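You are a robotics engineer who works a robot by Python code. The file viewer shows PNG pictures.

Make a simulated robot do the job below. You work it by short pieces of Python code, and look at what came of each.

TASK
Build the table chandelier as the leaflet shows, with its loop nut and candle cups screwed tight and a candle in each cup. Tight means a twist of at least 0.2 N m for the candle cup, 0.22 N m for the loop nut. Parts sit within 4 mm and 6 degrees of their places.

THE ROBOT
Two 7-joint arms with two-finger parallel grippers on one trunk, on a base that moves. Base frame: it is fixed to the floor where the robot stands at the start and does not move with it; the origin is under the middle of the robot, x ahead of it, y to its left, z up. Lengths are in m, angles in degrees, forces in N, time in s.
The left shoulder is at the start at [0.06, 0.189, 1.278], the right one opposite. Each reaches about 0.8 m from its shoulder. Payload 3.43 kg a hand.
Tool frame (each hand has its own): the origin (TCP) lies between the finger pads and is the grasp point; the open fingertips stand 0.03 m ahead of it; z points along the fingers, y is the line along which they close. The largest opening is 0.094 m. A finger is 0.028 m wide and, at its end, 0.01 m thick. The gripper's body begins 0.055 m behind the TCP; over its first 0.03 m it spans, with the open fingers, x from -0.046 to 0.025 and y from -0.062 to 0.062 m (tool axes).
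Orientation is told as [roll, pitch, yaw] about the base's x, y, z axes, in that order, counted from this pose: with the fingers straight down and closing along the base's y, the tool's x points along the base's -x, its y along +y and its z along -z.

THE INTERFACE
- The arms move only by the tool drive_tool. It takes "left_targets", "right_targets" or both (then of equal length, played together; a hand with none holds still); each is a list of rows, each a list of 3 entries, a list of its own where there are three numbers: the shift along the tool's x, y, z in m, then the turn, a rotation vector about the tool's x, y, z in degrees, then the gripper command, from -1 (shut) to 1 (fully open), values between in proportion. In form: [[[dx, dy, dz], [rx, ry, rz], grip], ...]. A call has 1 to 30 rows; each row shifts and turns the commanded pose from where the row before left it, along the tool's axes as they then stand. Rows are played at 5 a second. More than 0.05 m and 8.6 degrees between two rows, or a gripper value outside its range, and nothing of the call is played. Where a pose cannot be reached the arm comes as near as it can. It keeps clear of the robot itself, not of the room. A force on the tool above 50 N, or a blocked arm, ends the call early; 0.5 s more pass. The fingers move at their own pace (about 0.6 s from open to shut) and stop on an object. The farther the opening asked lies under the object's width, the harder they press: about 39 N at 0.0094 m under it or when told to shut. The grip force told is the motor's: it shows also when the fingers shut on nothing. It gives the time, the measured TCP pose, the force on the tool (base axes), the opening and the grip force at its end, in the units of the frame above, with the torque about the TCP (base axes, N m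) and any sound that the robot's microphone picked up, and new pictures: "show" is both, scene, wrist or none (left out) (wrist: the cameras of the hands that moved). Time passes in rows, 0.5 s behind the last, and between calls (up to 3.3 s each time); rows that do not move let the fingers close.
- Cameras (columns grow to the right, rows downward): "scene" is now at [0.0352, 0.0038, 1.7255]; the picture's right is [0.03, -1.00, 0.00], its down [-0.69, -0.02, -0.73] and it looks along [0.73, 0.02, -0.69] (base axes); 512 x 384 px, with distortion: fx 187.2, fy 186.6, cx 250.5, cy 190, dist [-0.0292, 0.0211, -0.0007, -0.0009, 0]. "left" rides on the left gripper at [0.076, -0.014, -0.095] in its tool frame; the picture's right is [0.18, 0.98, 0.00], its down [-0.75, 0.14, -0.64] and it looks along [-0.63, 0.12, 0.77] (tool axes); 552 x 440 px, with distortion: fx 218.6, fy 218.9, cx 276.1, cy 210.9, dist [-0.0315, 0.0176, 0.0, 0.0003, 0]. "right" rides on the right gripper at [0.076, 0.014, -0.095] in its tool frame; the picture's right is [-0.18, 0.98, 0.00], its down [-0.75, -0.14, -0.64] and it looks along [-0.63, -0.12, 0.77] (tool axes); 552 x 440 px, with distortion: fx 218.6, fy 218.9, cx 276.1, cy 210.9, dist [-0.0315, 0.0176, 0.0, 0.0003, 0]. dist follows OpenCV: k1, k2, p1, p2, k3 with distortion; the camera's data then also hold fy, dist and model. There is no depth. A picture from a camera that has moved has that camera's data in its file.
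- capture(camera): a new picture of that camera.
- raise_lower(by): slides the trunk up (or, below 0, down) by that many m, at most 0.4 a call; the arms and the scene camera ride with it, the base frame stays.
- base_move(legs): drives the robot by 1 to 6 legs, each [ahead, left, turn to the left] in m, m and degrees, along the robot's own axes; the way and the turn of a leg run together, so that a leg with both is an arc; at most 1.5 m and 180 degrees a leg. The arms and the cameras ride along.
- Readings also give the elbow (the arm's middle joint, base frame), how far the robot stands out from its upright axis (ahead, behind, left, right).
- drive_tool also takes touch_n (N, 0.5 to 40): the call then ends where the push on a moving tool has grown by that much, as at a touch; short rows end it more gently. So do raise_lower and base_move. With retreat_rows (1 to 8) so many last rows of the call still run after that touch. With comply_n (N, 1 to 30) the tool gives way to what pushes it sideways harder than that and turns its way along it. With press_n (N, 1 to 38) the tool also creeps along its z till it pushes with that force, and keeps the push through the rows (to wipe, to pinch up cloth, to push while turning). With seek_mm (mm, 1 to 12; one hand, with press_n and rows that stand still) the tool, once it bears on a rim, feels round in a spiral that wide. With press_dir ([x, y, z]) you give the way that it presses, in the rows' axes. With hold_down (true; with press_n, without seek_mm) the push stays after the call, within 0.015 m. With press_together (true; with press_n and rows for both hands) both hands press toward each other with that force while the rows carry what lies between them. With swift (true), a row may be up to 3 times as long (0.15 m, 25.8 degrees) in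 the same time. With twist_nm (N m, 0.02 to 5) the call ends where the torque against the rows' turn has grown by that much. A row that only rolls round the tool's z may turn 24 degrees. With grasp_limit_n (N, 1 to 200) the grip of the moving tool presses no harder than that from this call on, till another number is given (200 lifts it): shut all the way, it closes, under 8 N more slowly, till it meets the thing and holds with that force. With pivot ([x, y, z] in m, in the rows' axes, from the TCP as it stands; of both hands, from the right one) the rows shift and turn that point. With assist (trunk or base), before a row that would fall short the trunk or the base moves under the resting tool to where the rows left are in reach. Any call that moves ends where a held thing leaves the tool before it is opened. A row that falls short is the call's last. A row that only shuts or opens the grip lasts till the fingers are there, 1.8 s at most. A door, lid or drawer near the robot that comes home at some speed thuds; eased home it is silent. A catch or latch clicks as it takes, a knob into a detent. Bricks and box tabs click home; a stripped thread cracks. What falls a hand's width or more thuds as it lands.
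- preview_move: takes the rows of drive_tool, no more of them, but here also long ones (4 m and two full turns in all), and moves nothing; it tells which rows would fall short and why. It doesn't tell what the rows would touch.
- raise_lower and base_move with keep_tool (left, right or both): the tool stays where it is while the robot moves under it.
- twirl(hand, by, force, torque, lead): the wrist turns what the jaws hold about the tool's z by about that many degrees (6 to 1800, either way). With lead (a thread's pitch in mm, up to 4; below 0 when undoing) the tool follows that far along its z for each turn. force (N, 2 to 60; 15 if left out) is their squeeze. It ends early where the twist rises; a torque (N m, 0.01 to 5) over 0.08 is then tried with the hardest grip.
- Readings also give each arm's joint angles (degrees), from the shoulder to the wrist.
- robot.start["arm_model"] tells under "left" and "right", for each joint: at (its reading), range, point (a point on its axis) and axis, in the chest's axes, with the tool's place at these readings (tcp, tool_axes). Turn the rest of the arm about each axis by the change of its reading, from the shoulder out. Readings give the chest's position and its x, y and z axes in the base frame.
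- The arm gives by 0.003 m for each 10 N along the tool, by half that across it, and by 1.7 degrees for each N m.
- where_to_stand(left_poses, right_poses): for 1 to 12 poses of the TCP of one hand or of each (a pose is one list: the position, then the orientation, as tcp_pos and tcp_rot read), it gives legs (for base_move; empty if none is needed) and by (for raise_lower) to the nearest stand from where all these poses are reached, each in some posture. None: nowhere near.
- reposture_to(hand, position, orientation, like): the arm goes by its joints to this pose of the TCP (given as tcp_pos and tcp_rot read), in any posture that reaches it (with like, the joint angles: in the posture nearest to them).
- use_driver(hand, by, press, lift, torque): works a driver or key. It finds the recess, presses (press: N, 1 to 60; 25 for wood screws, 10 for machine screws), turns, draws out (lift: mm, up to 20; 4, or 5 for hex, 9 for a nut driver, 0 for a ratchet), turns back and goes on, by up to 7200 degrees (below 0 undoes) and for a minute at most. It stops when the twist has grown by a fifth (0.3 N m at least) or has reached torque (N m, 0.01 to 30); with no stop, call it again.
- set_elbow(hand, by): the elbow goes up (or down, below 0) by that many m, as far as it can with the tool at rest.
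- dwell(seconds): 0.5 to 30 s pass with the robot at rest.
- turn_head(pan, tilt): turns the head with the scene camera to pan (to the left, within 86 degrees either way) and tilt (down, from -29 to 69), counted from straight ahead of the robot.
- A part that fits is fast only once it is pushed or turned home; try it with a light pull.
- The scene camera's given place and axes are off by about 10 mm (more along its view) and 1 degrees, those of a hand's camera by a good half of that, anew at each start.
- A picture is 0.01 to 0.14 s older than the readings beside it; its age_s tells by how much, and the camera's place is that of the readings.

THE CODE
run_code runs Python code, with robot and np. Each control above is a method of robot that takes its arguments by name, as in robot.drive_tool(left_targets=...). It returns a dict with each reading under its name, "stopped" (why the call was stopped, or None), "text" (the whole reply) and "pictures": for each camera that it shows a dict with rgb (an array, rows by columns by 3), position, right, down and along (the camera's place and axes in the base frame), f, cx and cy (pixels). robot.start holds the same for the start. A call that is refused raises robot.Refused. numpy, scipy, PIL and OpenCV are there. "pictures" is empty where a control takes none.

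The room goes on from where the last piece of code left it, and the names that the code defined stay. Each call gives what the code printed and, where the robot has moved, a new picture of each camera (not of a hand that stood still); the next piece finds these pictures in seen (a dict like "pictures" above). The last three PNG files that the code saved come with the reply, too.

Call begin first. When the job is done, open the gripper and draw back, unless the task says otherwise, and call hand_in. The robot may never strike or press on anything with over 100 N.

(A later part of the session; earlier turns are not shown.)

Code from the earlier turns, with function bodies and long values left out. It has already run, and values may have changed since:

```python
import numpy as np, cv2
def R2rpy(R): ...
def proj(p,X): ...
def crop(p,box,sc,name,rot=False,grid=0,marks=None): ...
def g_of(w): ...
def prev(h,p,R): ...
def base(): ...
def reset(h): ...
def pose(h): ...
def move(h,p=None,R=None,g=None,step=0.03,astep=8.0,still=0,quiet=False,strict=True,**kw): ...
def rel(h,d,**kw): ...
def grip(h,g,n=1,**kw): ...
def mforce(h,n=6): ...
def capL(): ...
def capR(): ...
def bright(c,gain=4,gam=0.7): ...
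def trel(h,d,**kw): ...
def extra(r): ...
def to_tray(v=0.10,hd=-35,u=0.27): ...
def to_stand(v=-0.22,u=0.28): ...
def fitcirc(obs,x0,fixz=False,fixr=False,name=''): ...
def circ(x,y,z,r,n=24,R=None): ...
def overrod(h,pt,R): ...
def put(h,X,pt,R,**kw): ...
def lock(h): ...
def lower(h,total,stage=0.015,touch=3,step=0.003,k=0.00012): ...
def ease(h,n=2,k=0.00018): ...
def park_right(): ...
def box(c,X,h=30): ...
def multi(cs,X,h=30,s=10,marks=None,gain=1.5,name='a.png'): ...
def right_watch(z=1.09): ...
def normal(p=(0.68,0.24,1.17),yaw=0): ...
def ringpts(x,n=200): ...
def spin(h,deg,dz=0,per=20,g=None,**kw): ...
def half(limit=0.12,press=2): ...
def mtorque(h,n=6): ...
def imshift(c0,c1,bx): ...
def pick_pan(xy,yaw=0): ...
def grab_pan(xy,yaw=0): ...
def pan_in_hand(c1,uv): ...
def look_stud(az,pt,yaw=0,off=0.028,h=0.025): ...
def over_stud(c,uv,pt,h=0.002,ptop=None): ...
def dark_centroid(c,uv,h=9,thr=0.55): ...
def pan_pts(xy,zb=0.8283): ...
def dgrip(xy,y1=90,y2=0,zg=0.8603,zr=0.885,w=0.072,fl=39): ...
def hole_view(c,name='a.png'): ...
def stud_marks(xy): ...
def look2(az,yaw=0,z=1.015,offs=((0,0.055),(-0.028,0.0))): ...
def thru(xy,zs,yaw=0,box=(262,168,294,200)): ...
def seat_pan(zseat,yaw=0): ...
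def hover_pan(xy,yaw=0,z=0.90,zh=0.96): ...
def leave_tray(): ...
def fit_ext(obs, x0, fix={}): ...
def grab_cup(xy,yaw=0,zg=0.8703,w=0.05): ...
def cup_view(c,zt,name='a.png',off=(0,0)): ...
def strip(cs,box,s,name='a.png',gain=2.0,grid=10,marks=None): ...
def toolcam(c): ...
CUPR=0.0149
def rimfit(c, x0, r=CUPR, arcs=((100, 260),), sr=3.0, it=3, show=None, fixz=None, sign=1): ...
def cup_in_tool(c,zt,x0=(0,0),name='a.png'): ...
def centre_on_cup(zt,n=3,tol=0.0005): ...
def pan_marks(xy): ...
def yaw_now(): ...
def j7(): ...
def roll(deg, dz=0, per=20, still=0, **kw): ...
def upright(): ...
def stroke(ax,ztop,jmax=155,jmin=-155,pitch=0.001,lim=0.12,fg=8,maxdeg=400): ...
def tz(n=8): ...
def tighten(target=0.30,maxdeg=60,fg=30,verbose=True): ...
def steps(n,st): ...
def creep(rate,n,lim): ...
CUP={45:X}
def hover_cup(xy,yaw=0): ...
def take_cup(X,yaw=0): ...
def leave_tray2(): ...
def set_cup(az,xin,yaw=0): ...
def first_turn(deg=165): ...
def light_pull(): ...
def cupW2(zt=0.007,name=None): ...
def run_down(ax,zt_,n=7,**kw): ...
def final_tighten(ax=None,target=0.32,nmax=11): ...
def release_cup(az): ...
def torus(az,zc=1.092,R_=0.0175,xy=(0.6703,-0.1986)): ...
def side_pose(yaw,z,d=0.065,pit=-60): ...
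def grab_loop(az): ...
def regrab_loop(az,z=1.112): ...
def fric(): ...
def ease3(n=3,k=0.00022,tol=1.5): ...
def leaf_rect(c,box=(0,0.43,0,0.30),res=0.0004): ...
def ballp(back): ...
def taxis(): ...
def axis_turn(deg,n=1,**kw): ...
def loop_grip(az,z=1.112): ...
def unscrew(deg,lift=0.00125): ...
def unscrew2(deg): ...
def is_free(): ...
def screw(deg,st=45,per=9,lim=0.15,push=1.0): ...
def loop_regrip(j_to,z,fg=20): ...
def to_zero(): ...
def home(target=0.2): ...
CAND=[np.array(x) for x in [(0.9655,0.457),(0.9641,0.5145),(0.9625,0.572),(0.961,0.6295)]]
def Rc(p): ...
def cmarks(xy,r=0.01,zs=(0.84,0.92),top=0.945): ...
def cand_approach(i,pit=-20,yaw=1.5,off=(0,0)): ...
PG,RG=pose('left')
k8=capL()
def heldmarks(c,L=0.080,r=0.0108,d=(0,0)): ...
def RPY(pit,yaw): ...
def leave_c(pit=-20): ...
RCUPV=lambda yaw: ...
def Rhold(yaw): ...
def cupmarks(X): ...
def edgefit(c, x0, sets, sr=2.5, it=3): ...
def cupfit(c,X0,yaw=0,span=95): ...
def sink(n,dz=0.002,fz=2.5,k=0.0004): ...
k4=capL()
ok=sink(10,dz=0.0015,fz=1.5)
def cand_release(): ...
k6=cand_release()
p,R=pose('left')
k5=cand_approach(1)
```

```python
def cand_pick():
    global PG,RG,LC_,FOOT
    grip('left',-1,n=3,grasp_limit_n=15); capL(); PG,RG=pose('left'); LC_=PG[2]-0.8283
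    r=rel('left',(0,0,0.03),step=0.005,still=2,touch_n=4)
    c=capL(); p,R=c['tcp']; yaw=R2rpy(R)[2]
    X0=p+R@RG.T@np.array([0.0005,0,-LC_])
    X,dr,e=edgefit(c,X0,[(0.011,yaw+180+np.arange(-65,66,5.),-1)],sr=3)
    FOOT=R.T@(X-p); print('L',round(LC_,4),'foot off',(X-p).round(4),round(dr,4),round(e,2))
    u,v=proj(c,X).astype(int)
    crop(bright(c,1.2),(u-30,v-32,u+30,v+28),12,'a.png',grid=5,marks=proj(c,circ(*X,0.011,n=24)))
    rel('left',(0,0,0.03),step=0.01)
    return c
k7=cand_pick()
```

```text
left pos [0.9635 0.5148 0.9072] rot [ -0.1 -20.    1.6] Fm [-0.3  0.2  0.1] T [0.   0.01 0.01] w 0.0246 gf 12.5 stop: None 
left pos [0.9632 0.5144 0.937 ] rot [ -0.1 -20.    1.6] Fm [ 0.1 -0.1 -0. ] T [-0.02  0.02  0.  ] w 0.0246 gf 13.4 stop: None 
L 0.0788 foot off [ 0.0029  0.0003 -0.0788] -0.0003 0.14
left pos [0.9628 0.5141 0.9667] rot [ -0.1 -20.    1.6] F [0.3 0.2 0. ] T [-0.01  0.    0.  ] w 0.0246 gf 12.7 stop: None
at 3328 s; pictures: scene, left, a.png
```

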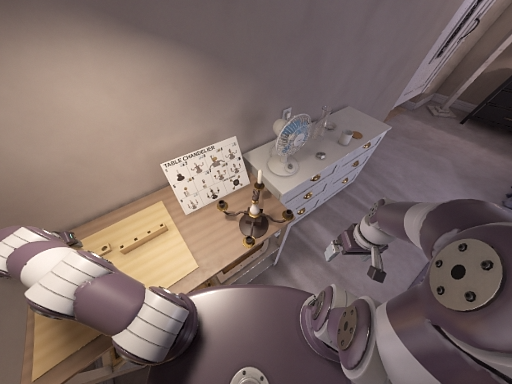

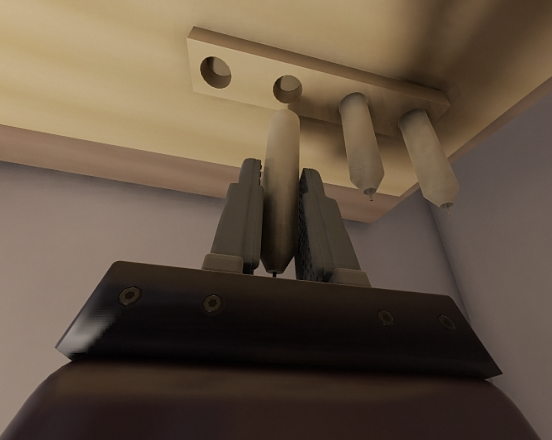

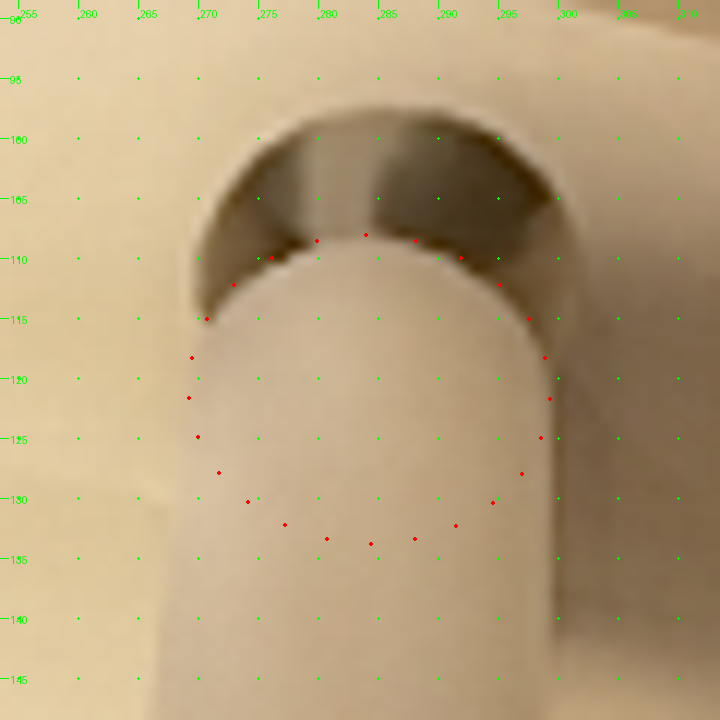

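```python
r=robot.dwell(seconds=1.0); print(r['left_grip_width'],r['left_finger_force'])
k9=capL()
strip([k8,k9],(235,140,335,290),7)
```

```text
0.0246 13.1
at 3329 s; pictures: scene, a.png
```

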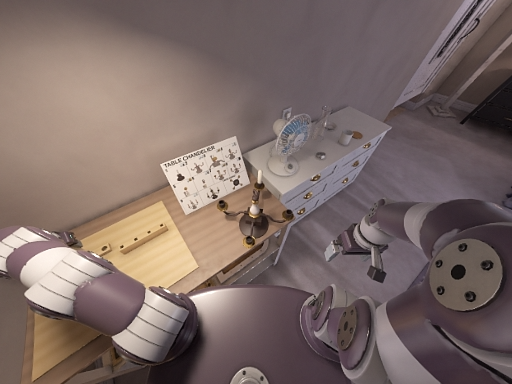

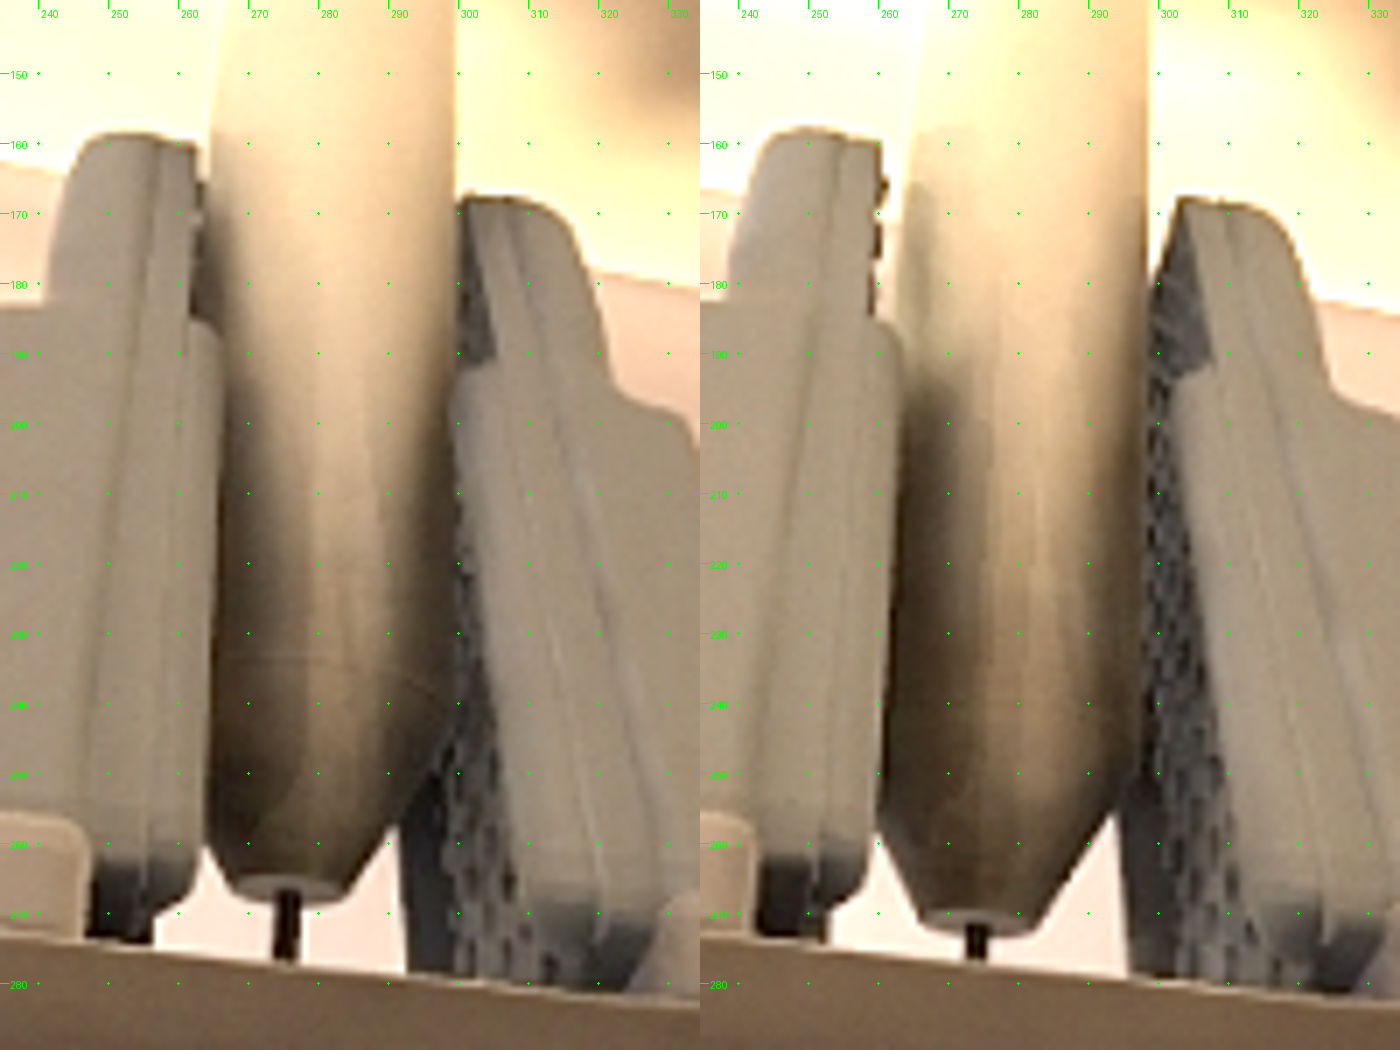

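```python
move('left',PG+[0,0,0.026],RG,step=0.01,still=2)
c=capL(); crop(bright(c,1.2),(255,85,315,145),10,'a.png',grid=5)
r=move('left',PG+[0,0,0.0005],RG,step=0.002,still=2,touch_n=2.5)
```

```text
left pos [0.963  0.5147 0.9331] rot [ -0.1 -20.    1.6] Fm [ 0.6 -0.3 -0.6] T [-0.02  0.03  0.03] w 0.0246 gf 12.9 stop: None 
left pos [0.9633 0.5146 0.9078] rot [ -0.1 -20.    1.6] Fm [-0.2  0.4 -0.4] T [-0.02  0.02  0.  ] w 0.0246 gf 12.6 stop: None
at 3334 s; pictures: scene, left, a.png
```

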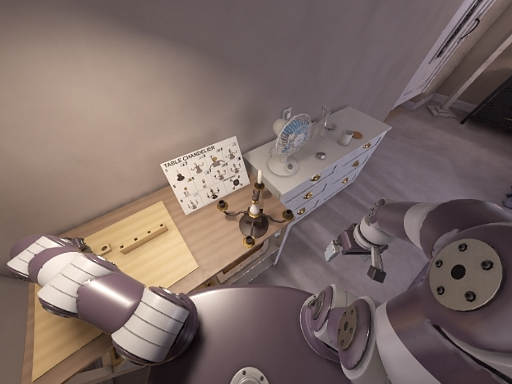

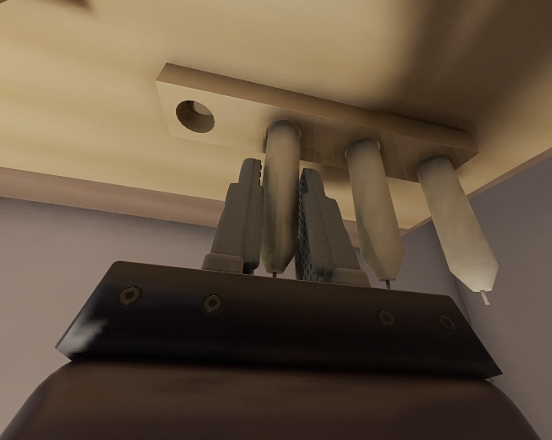

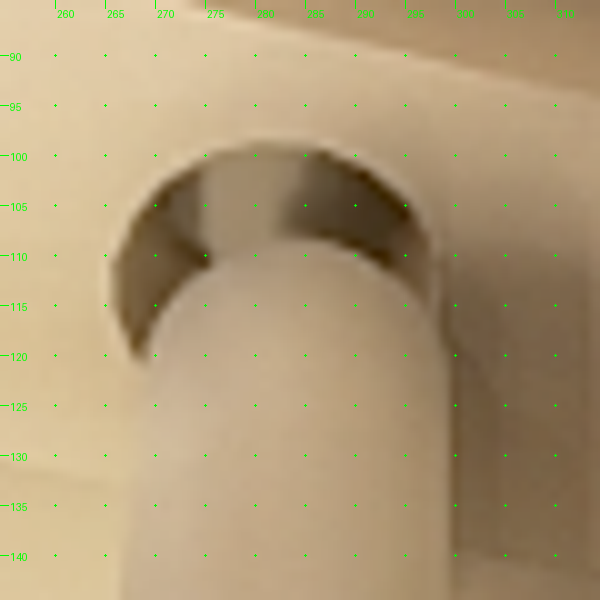

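```python
grip('left',g_of(0.034)); reset('left'); capL()
move('left',PG+[0.003,0,0.0025],RG,still=2); k5=capL()
grip('left',-1,n=3,grasp_limit_n=15); k6b=capL()
strip([k5,k6b],(235,100,335,290),5)
```

```text
left pos [0.9633 0.5146 0.9078] rot [ -0.  -20.    1.6] Fm [-0.4  0.1 -0.1] T [0.02 0.02 0.  ] w 0.0345 gf 0.0 stop: None 
left pos [0.9665 0.5141 0.9097] rot [ -0.  -20.    1.6] Fm [ 0.6  0.3 -0.3] T [-0.03  0.01 -0.02] w 0.0345 gf 0.0 stop: None 
left pos [0.9665 0.514  0.9095] rot [ -0.  -20.1   1.6] Fm [ 0.1 -0.3  0.6] T [ 0.01 -0.03  0.01] w 0.0211 gf 11.8 stop: None
at 3337 s; pictures: scene, left, a.png
```

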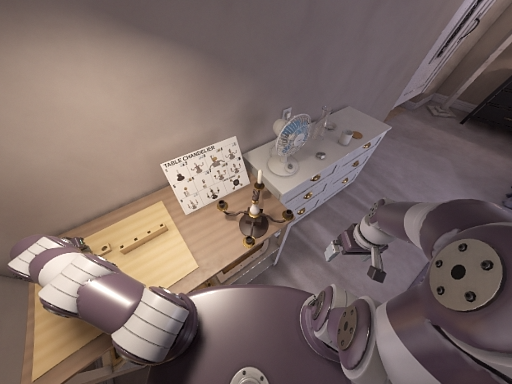

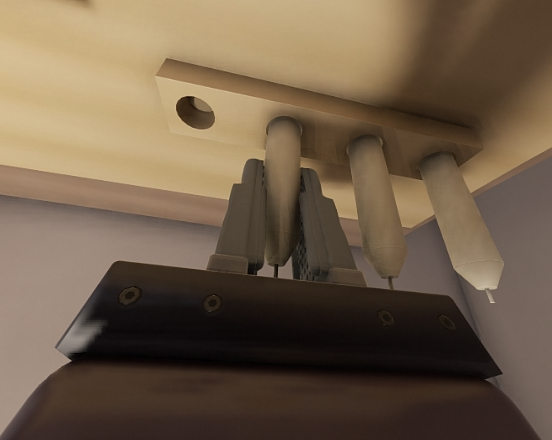

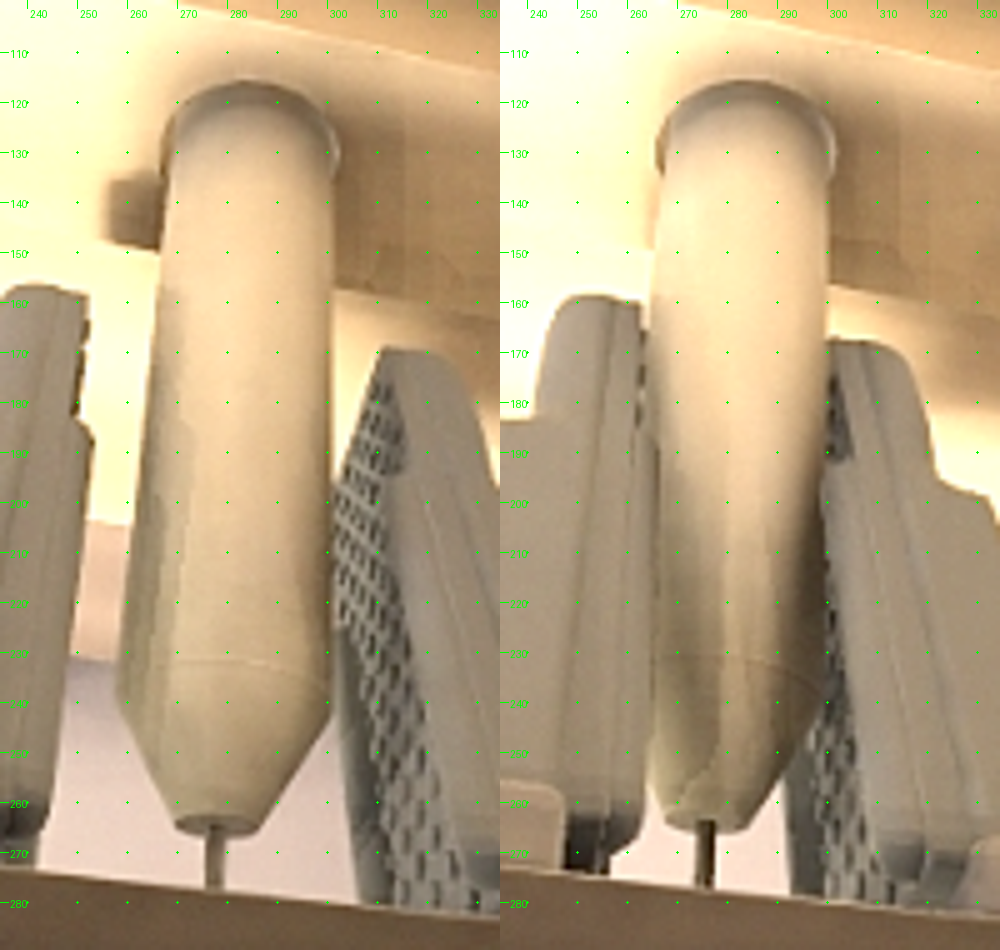

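```python
k7=cand_pick()
leave_c()
```

```text
left pos [0.9663 0.5142 0.9096] rot [ -0.  -20.1   1.5] Fm [0.5 0.1 0.8] T [-0.06 -0.01 -0.02] w 0.0211 gf 12.2 stop: None 
left pos [0.9667 0.5143 0.9392] rot [ -0.1 -20.1   1.5] Fm [-0.2 -0.1 -0.2] T [0.   0.   0.02] w 0.0211 gf 12.1 stop: None 
L 0.0813 foot off [-0.0003 -0.0001 -0.0813] -0.0001 0.2
left pos [0.967  0.5143 0.9689] rot [ -0.1 -20.1   1.4] F [ 0.3 -0.2 -0.8] T [-0.01 -0.03  0.01] w 0.0211 gf 11.7 stop: None 
left pos [0.7812 0.1797 1.168 ] rot [ -0.  -20.2 -20.2] F [0.3 0.5 0.3] T [-0.01  0.01  0.  ] w 0.0211 gf 11.9 stop: None
at 3347 s; pictures: scene, left, a.png
```

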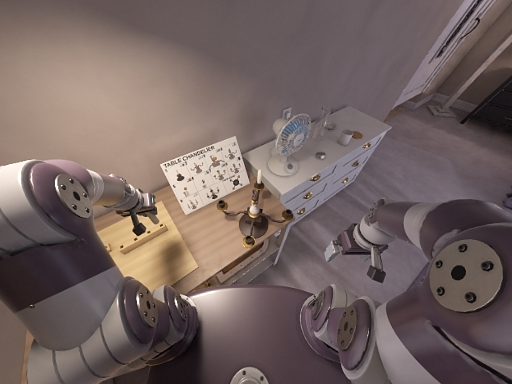

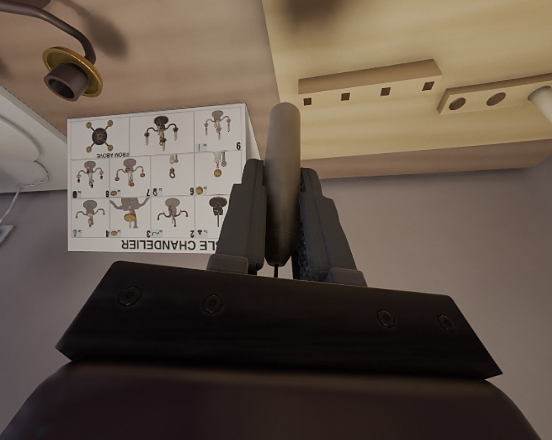

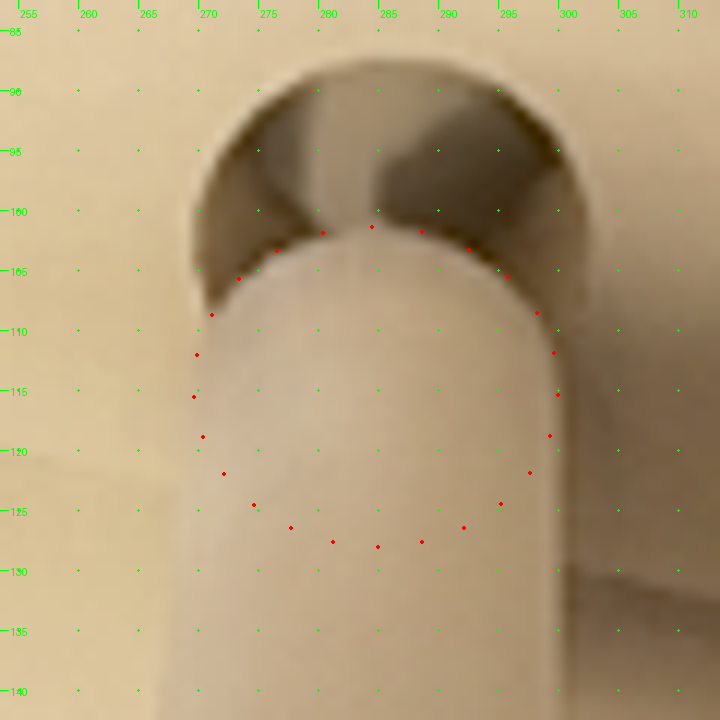

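```python
def cupfit(c,X0,yaw=0,span=45):
    return edgefit(c,X0,[(0.0116,yaw+180+np.arange(-span,span+1,5.),1),(CUPR,yaw+np.r_[np.arange(60,101,5.),np.arange(-100,-59,5.)],1)])
def cand_above(X,RH,h,**kw):
    return move('left',np.array(X)+[0,0,h]-RH@FOOT,RH,**kw)
def cand_look(X,yaw=0,name='a.png'):
    c=capL(); X2,dr,e=cupfit(c,X,yaw); p,R=c['tcp']; F=p+R@FOOT
    print('cup',X2.round(4),round(dr,4),round(e,2),'foot-cup mm',((F-X2)*1000).round(1))
    u,v=proj(c,X2).astype(int)
    if name: crop(bright(c,1.8,0.8),(u-32,v-32,u+32,v+28),13,name,grid=5,marks=proj(c,np.vstack([circ(*X2,0.0116,n=24),circ(*X2,CUPR,n=24)])))
    return X2,F,c
to_stand(-0.25)
RH=Rhold(0)
move('left',(0.78,0.0,1.14),RH,quiet=True)
cand_above(CUP[45],RH,0.03,quiet=True); reset('left'); capL()
cand_above(CUP[45],RH,0.015,still=2)
X,F,k1=cand_look(CUP[45])
```

```text
base (array([0.263, 0.108]), -0.6) None {} F [-0.1  0.  -0.9] [-0.5  0.   0.6]
base (array([ 0.289, -0.256]), 0.3) None {} F [0.  0.7 0. ] [-0.1 -0.2  0. ]
left pos [ 0.782  -0.0886  1.0849] rot [ -0.1 -20.1   0.1] Fm [ 0.5  0.1 -0.6] T [ 0.02 -0.02 -0.03] w 0.0211 gf 12.1 stop: None 
cup [ 0.7825 -0.0899  0.9885] -0.0001 0.47 foot-cup mm [-1.2  1.6 15.4]
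at 3356 s; pictures: scene, right, left, a.png
```

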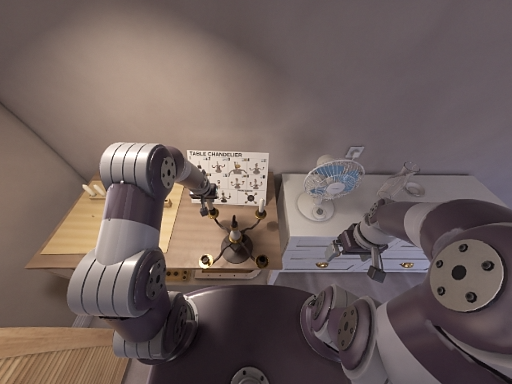

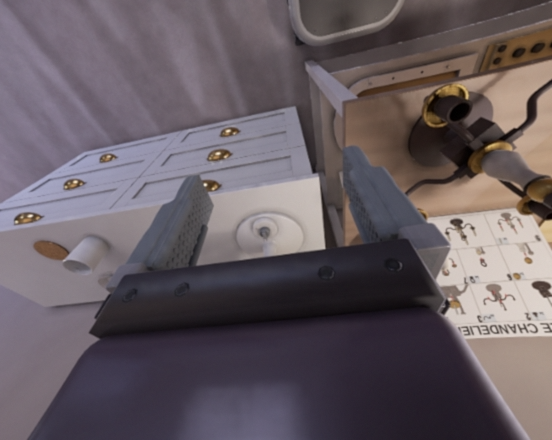

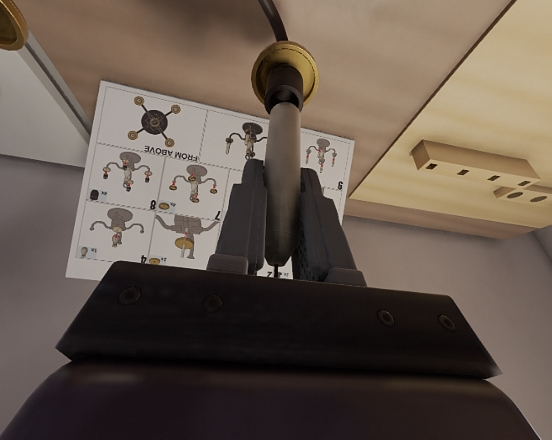

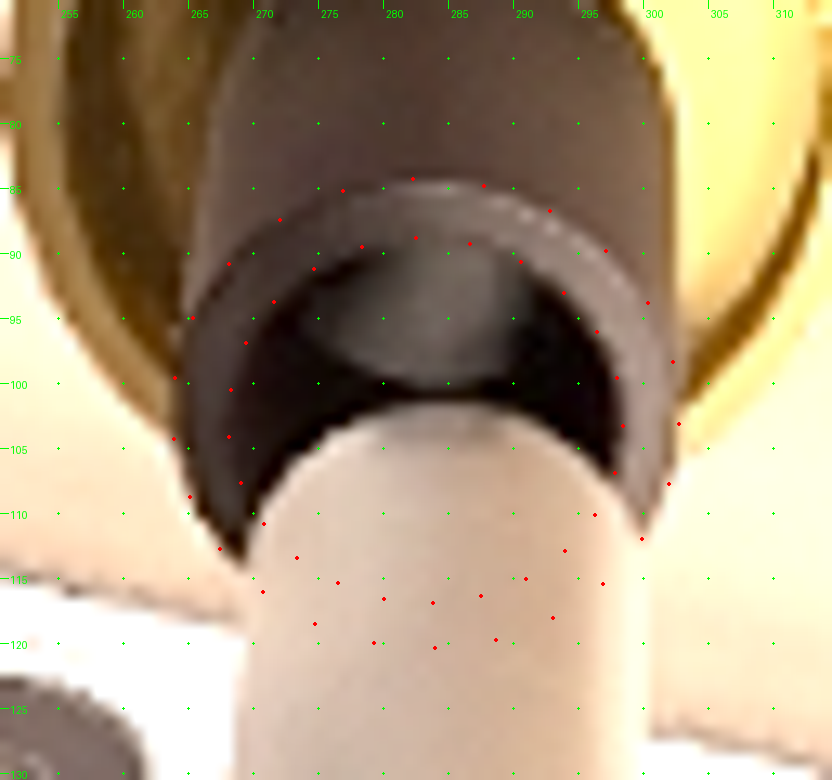

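```python
def cand_servo(X,h,yaw=0,n=3,tol=0.0004):
    X,F,c=cand_look(X,yaw,None)
    for i in range(n):
        d=X+[0,0,h]-F
        if np.abs(d[:2]).max()<tol and abs(d[2])<0.001: break
        rel('left',d,step=0.004,still=3,quiet=True,touch_n=2)
        X,F,c=cand_look(X,yaw)
    return X,F,c
X,F,k2=cand_servo(X,0.003)
```

```text
cup [ 0.7825 -0.0899  0.9885] -0.0001 0.47 foot-cup mm [-1.2  1.6 15.4]
cup [ 0.7816 -0.0894  0.9885] -0.0001 0.43 foot-cup mm [1.1 0.1 3.6]
cup [ 0.7821 -0.089   0.9885] -0.0 0.39 foot-cup mm [-0.7 -0.2  2.8]
cup [ 0.7829 -0.0888  0.9885] -0.0 0.42 foot-cup mm [-0.8 -0.2  3. ]
at 3360 s; pictures: scene, left, a.png
```

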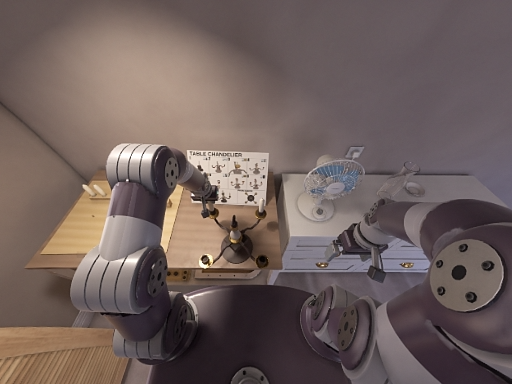

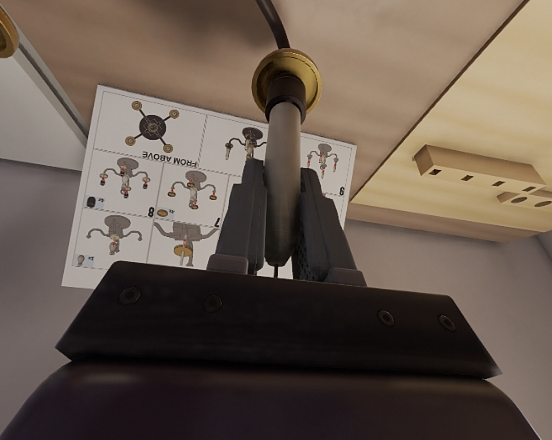

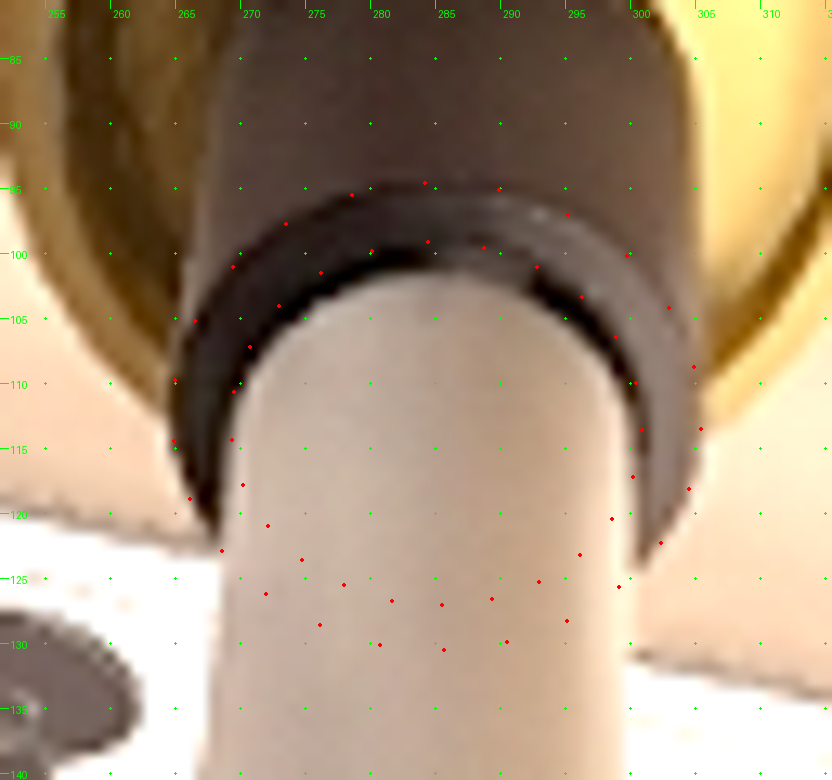

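```python
r=rel('left',(0.0002,0,-0.008),step=0.001,still=2,touch_n=2); k3=capL(); p,R=pose('left'); print('foot',(p+R@FOOT).round(4),mforce('left',4))
strip([k2,k3],(255,80,315,150),10)
```

```text
left pos [ 0.7825 -0.0889  1.0647] rot [ -0.1 -20.2   0.2] Fm [1.8 0.1 0.4] T [ 0.04 -0.12 -0.04] w 0.0211 gf 12.0 stop: None 
foot [ 0.7823 -0.0888  0.9835] [1.6931 0.6457 0.22  ]
at 3363 s; pictures: scene, left, a.png
```

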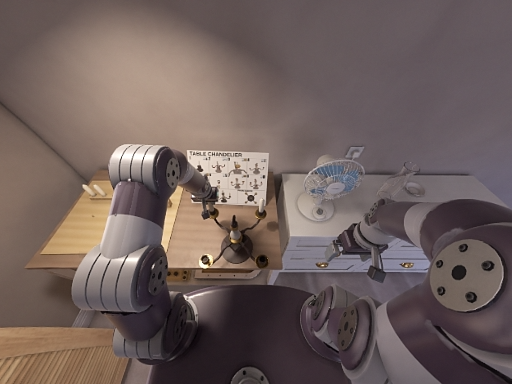

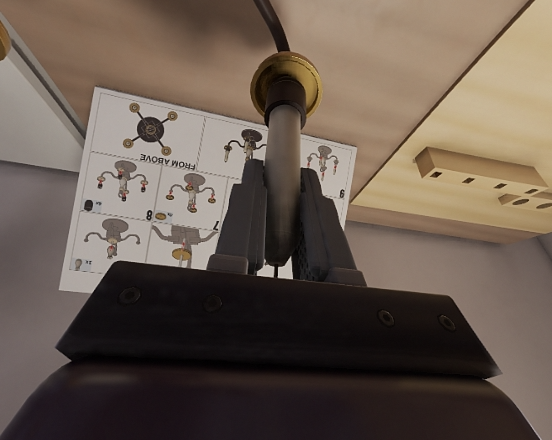

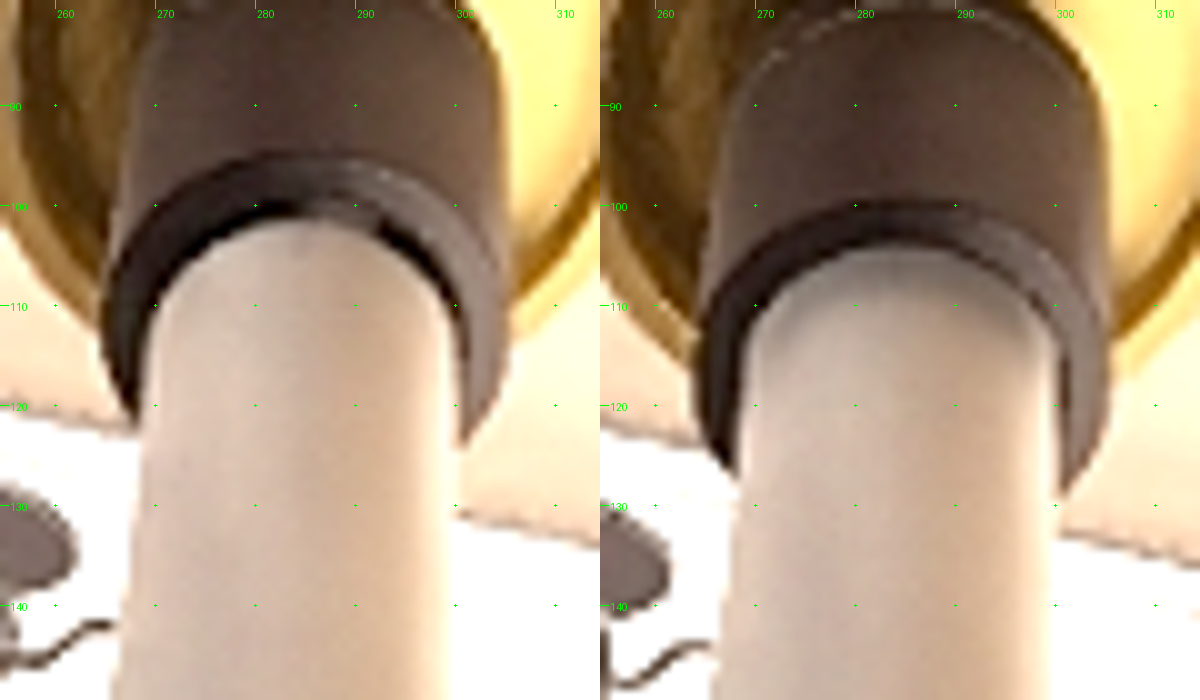

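```python
def sink(n,fz=1.2,k=0.0004):
    for i in range(n):
        f=mforce('left',4)
        p,R=pose('left'); F=p+R@FOOT; print(F.round(4),f.round(1))
        if f[2]>fz and F[2]<0.968: return True
        if f[2]>3: return False
        lat=np.where(np.abs(f[:2])>0.6,np.clip(f[:2],-2,2)*k,0)
        dz=0.0025 if F[2]>0.9705 else 0.001
        r=rel('left',np.r_[lat,-dz],step=0.001,still=2,quiet=True,touch_n=4)
        if r['stopped'] or extra(r): print('  stop',r['stopped'] and r['stopped'][:40],extra(r))
    return False
ok=sink(16); print(ok)
```

```text
[ 0.7822 -0.0888  0.9836] [ 1.4  0.9 -0.4]
[ 0.7828 -0.0885  0.9813] [1.9 1.7 0.9]
[ 0.7834 -0.0879  0.9789] [-0.1  0.5 -0.5]
[ 0.7834 -0.088   0.9763] [-0.1  0.1 -0.4]
[ 0.7832 -0.0879  0.9737] [ 0.  -0.1 -0.6]
[ 0.7828 -0.0876  0.9708] [-0.3 -1.6 -0.3]
[ 0.7826 -0.088   0.9682] [-0.5 -0.6 -0.2]
[ 0.7828 -0.0882  0.9674] [-0.1  0.  -0.4]
[ 0.7826 -0.0879  0.9665] [-0.2 -0.6 -0.5]
[ 0.7823 -0.0879  0.9656] [-0.2  0.2  1.2]
True
at 3383 s; pictures: scene, left
```

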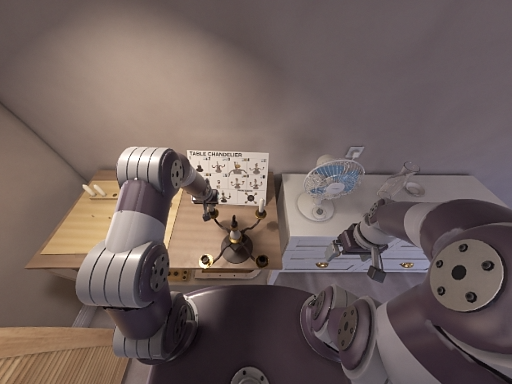

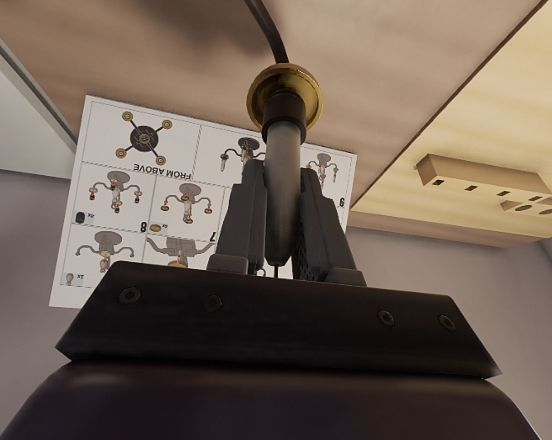

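```python
k6=cand_release()
multi([k6],np.r_[CUP[45][:2],1.02],h=70,s=6,marks=cmarks((0.7825,-0.088),0.011,(0.9885,0.966+0.0967),0.966+0.1167),gain=1.3)
p,R=pose('left'); move('left',(p[0],p[1],1.18),R,quiet=True)
(bu,bv),a=base()
for az,st in ((-135,(0.21,-0.25)),(135,(0.20,-0.25)),(135,(0.20,-0.10))):
    for pit in (-20,-30):
        for z in (1.12,1.045):
            print(az,st,pit,z,end=' '); prev('left',(CUP[az][0]+bu-st[0],CUP[az][1]+bv-st[1],z),RPY(pit,0))
```

```text
left pos [ 0.7827 -0.0878  1.0469] rot [  0.2 -20.1   0.1] Fm [-0.1  0.   0.4] T [0.01 0.01 0.01] w 0.0266 gf 0.1 stop: None 
left pos [ 0.7827 -0.0878  1.0469] rot [  0.2 -20.1   0.1] Fm [-0.1 -0.   0.1] T [-0.02 -0.01  0.05] w 0.0455 gf 0.0 stop: None 
left pos [ 0.7532 -0.0882  1.1268] rot [  0.1 -20.1   0.1] F [ 0.3 -0.5 -0.5] T [ 0.04 -0.02  0.  ] w 0.0455 gf 0.0 stop: None 
-135 (0.21, -0.25) -20 1.12 every row is in reach
-135 (0.21, -0.25) -20 1.045 every row is in reach
-135 (0.21, -0.25) -30 1.12 every row is in reach
-135 (0.21, -0.25) -30 1.045 every row is in reach
135 (0.2, -0.25) -20 1.12 every row is in reach
135 (0.2, -0.25) -20 1.045 every row is in reach
135 (0.2, -0.25) -30 1.12 left hand would fall short: row 9 (row 9: joint 2 at its end (1 is at the shoulder); short by 0.009 m and 1.0 degrees; another posture of the arm reaches the last pose; with assist the robot looks for a place from which the rows are in reach)
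135 (0.2, -0.25) -30 1.045 left hand would fall short: row 7 (row 7: joint 2 at its end (1 is at the shoulder); short by 0.007 m and 0.0 degrees; another posture of the arm reaches the last pose; with assist the robot looks for a place from which the rows are in reach)
135 (0.2, -0.1) -20 1.12 every row is in reach
135 (0.2, -0.1) -20 1.045 every row is in reach
135 (0.2, -0.1) -30 1.12 every row is in reach
135 (0.2, -0.1) -30 1.045 every row is in reach
at 3390 s; pictures: scene, left, a.png
```

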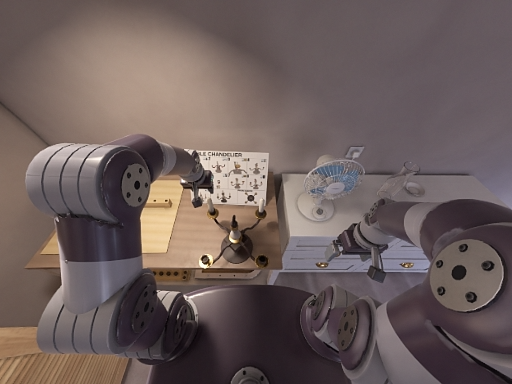

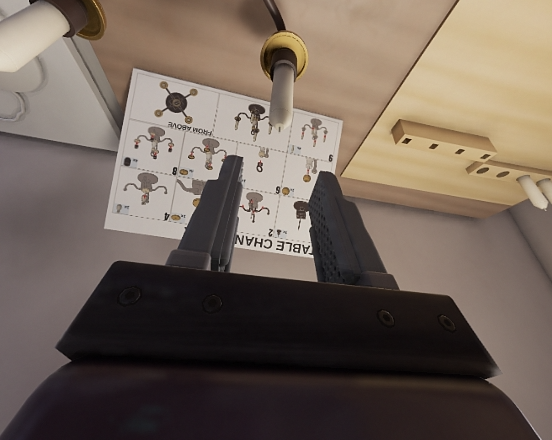

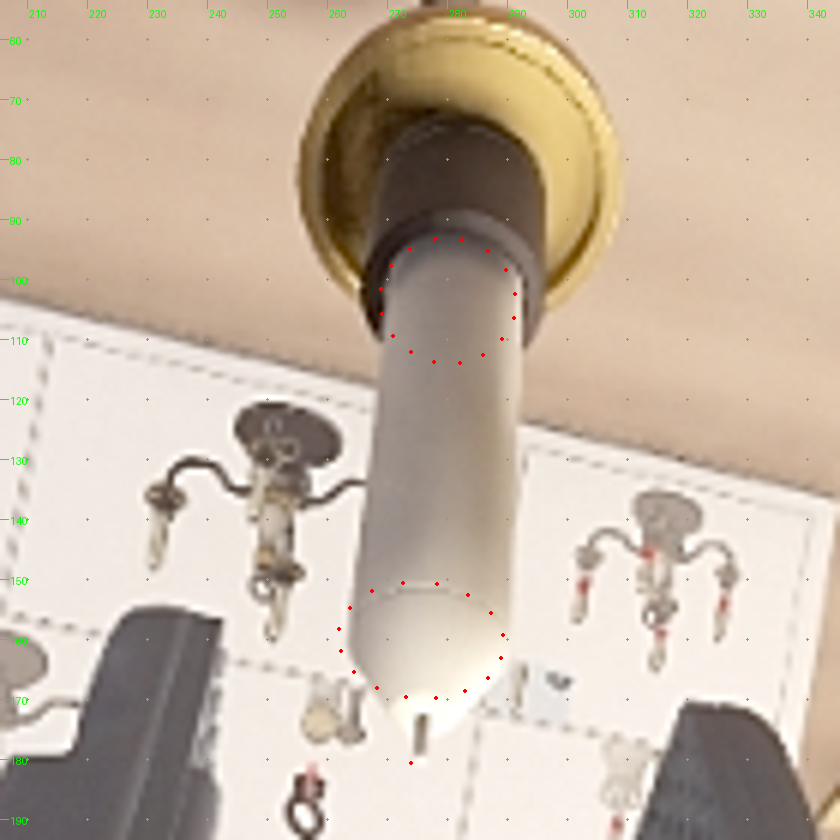

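```python
ZG=0.9095
move('left',(0.66,0.05,1.17),(0,0,-10),quiet=True)
to_tray(0.12)
move('left',(0.78,0.35,1.08),(0,0,0),quiet=True)
move('left',np.r_[CAND[2]+[-0.035,0],1.01],RPY(-20,1.5),quiet=True)
k5=cand_approach(2,off=(0.002,0))
```

```text
base (array([0.266, 0.112]), -0.1) None {} F [-1.   0.4  0.4] [-0.5  0.2  0.4]
base (array([0.271, 0.112]), -36.2) None {} F [-0.2 -0.7 -0.3] [-0.1 -0.2 -0.6]
left pos [0.9649 0.5721 0.9093] rot [  0.  -20.    1.5] Fm [-0.1 -0.2  0.5] T [-0.02 -0.    0.04] w 0.0367 gf 0.1 stop: None
at 3407 s; pictures: scene, right, left, a.png
```

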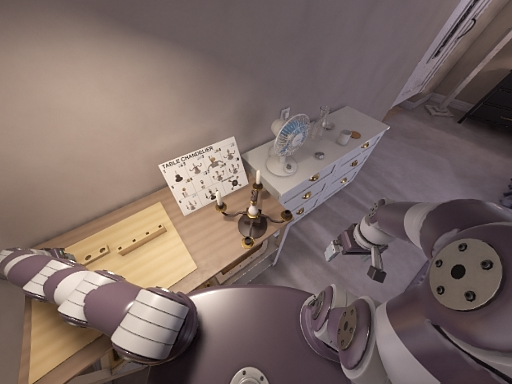

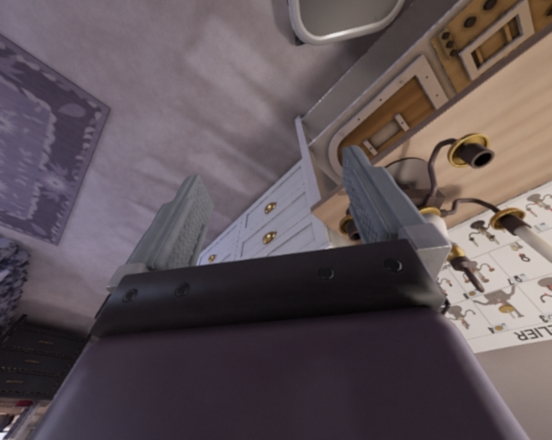

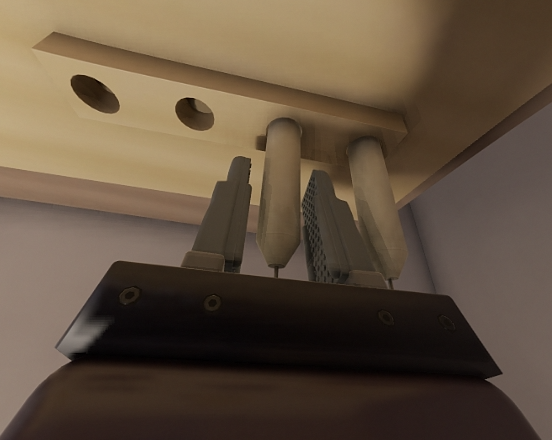

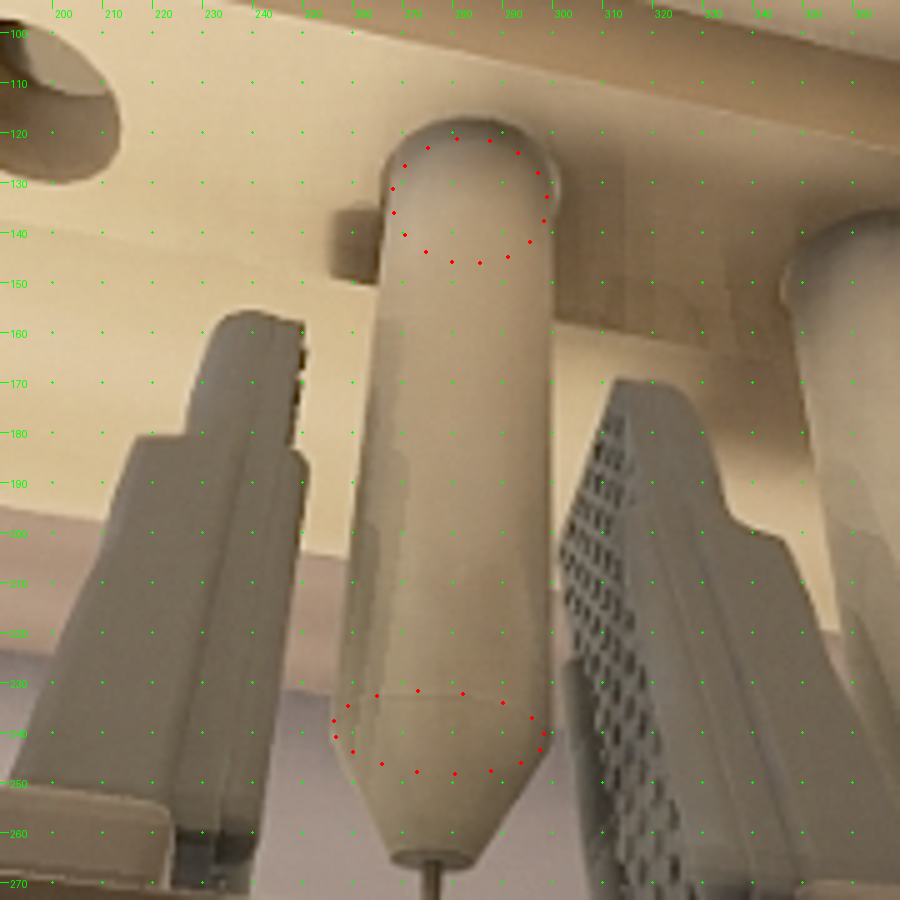

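```python
k7=cand_pick()
```

```text
left pos [0.9651 0.5723 0.9088] rot [  0.  -20.    1.5] Fm [ 0.1 -0.1  0.3] T [ 0.02  0.01 -0.01] w 0.0211 gf 14.0 stop: None 
left pos [0.9651 0.5722 0.9389] rot [ -0.  -20.    1.6] Fm [-0.  -0.  -0.5] T [0. 0. 0.] w 0.0211 gf 13.7 stop: None 
L 0.0806 foot off [-0.0005 -0.     -0.0806] -0.0002 0.2
left pos [0.965  0.5715 0.9692] rot [ -0.1 -20.    1.6] F [ 0.2  0.  -0.5] T [-0.01 -0.01  0.03] w 0.0211 gf 13.8 stop: None
at 3413 s; pictures: scene, left, a.png
```

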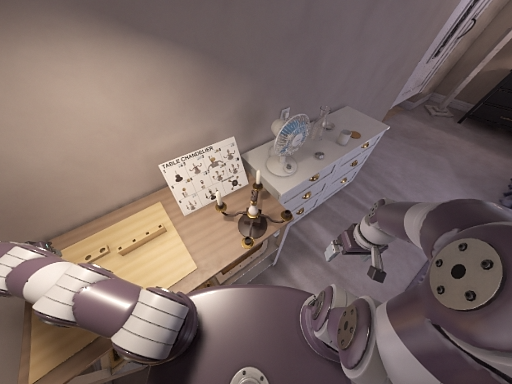

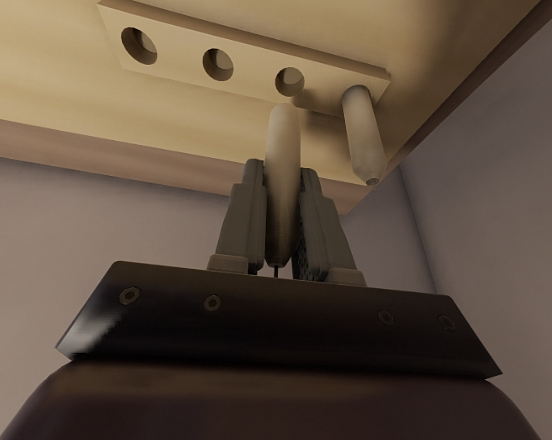

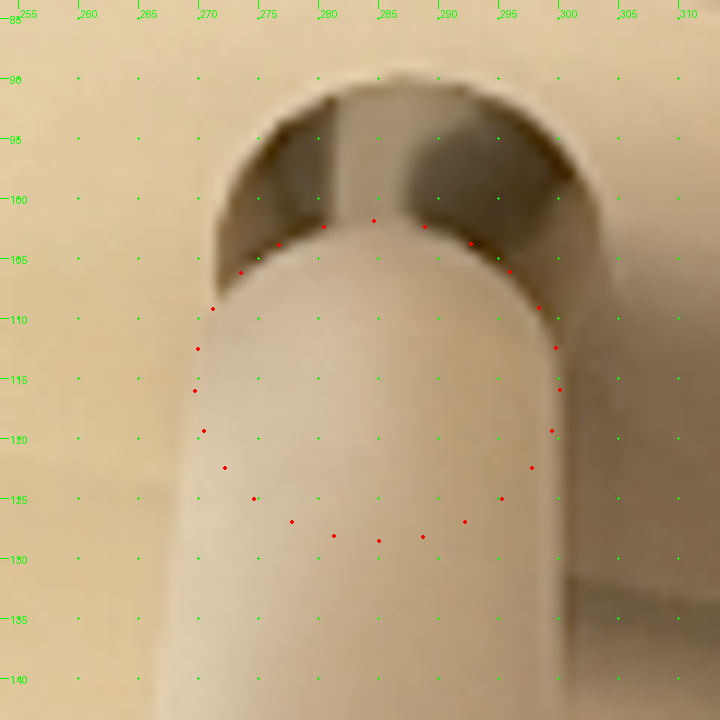

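```python
leave_c()
to_stand(-0.25,0.21)
RH=Rhold(0)
move('left',(0.56,-0.05,1.14),RH,quiet=True)
move('left',(0.555,-0.30,1.125),RH,quiet=True)
cand_above(CUP[-135],RH,0.03,quiet=True); reset('left'); capL()
cand_above(CUP[-135],RH,0.015,still=2)
X,F,k1=cand_look(np.r_[CUP[-135][:2],0.9885])
```

```text
left pos [0.7799 0.1789 1.1692] rot [ -0.1 -20.1 -19.9] F [ 0.7 -0.4  0.1] T [ 0.    0.01 -0.01] w 0.0211 gf 13.4 stop: None 
base (array([0.268, 0.105]), 0.1) None {} F [-0.2 -0.4 -0.5] [-0.5  1.   0.3]
base (array([ 0.209, -0.258]), 0.2) None {} F [-0.3 -0.7 -0.6] [ 0.7 -0.6 -0.6]
left pos [ 0.5612 -0.3102  1.0843] rot [ -0. -20.  -0.] Fm [ 0.6  0.1 -0.6] T [ 0.05  0.02 -0.02] w 0.0211 gf 13.6 stop: None 
cup [ 0.5591 -0.3094  0.9885] -0.0003 0.42 foot-cup mm [ 1.4 -0.3 15.1]
at 3430 s; pictures: scene, right, left, a.png
```

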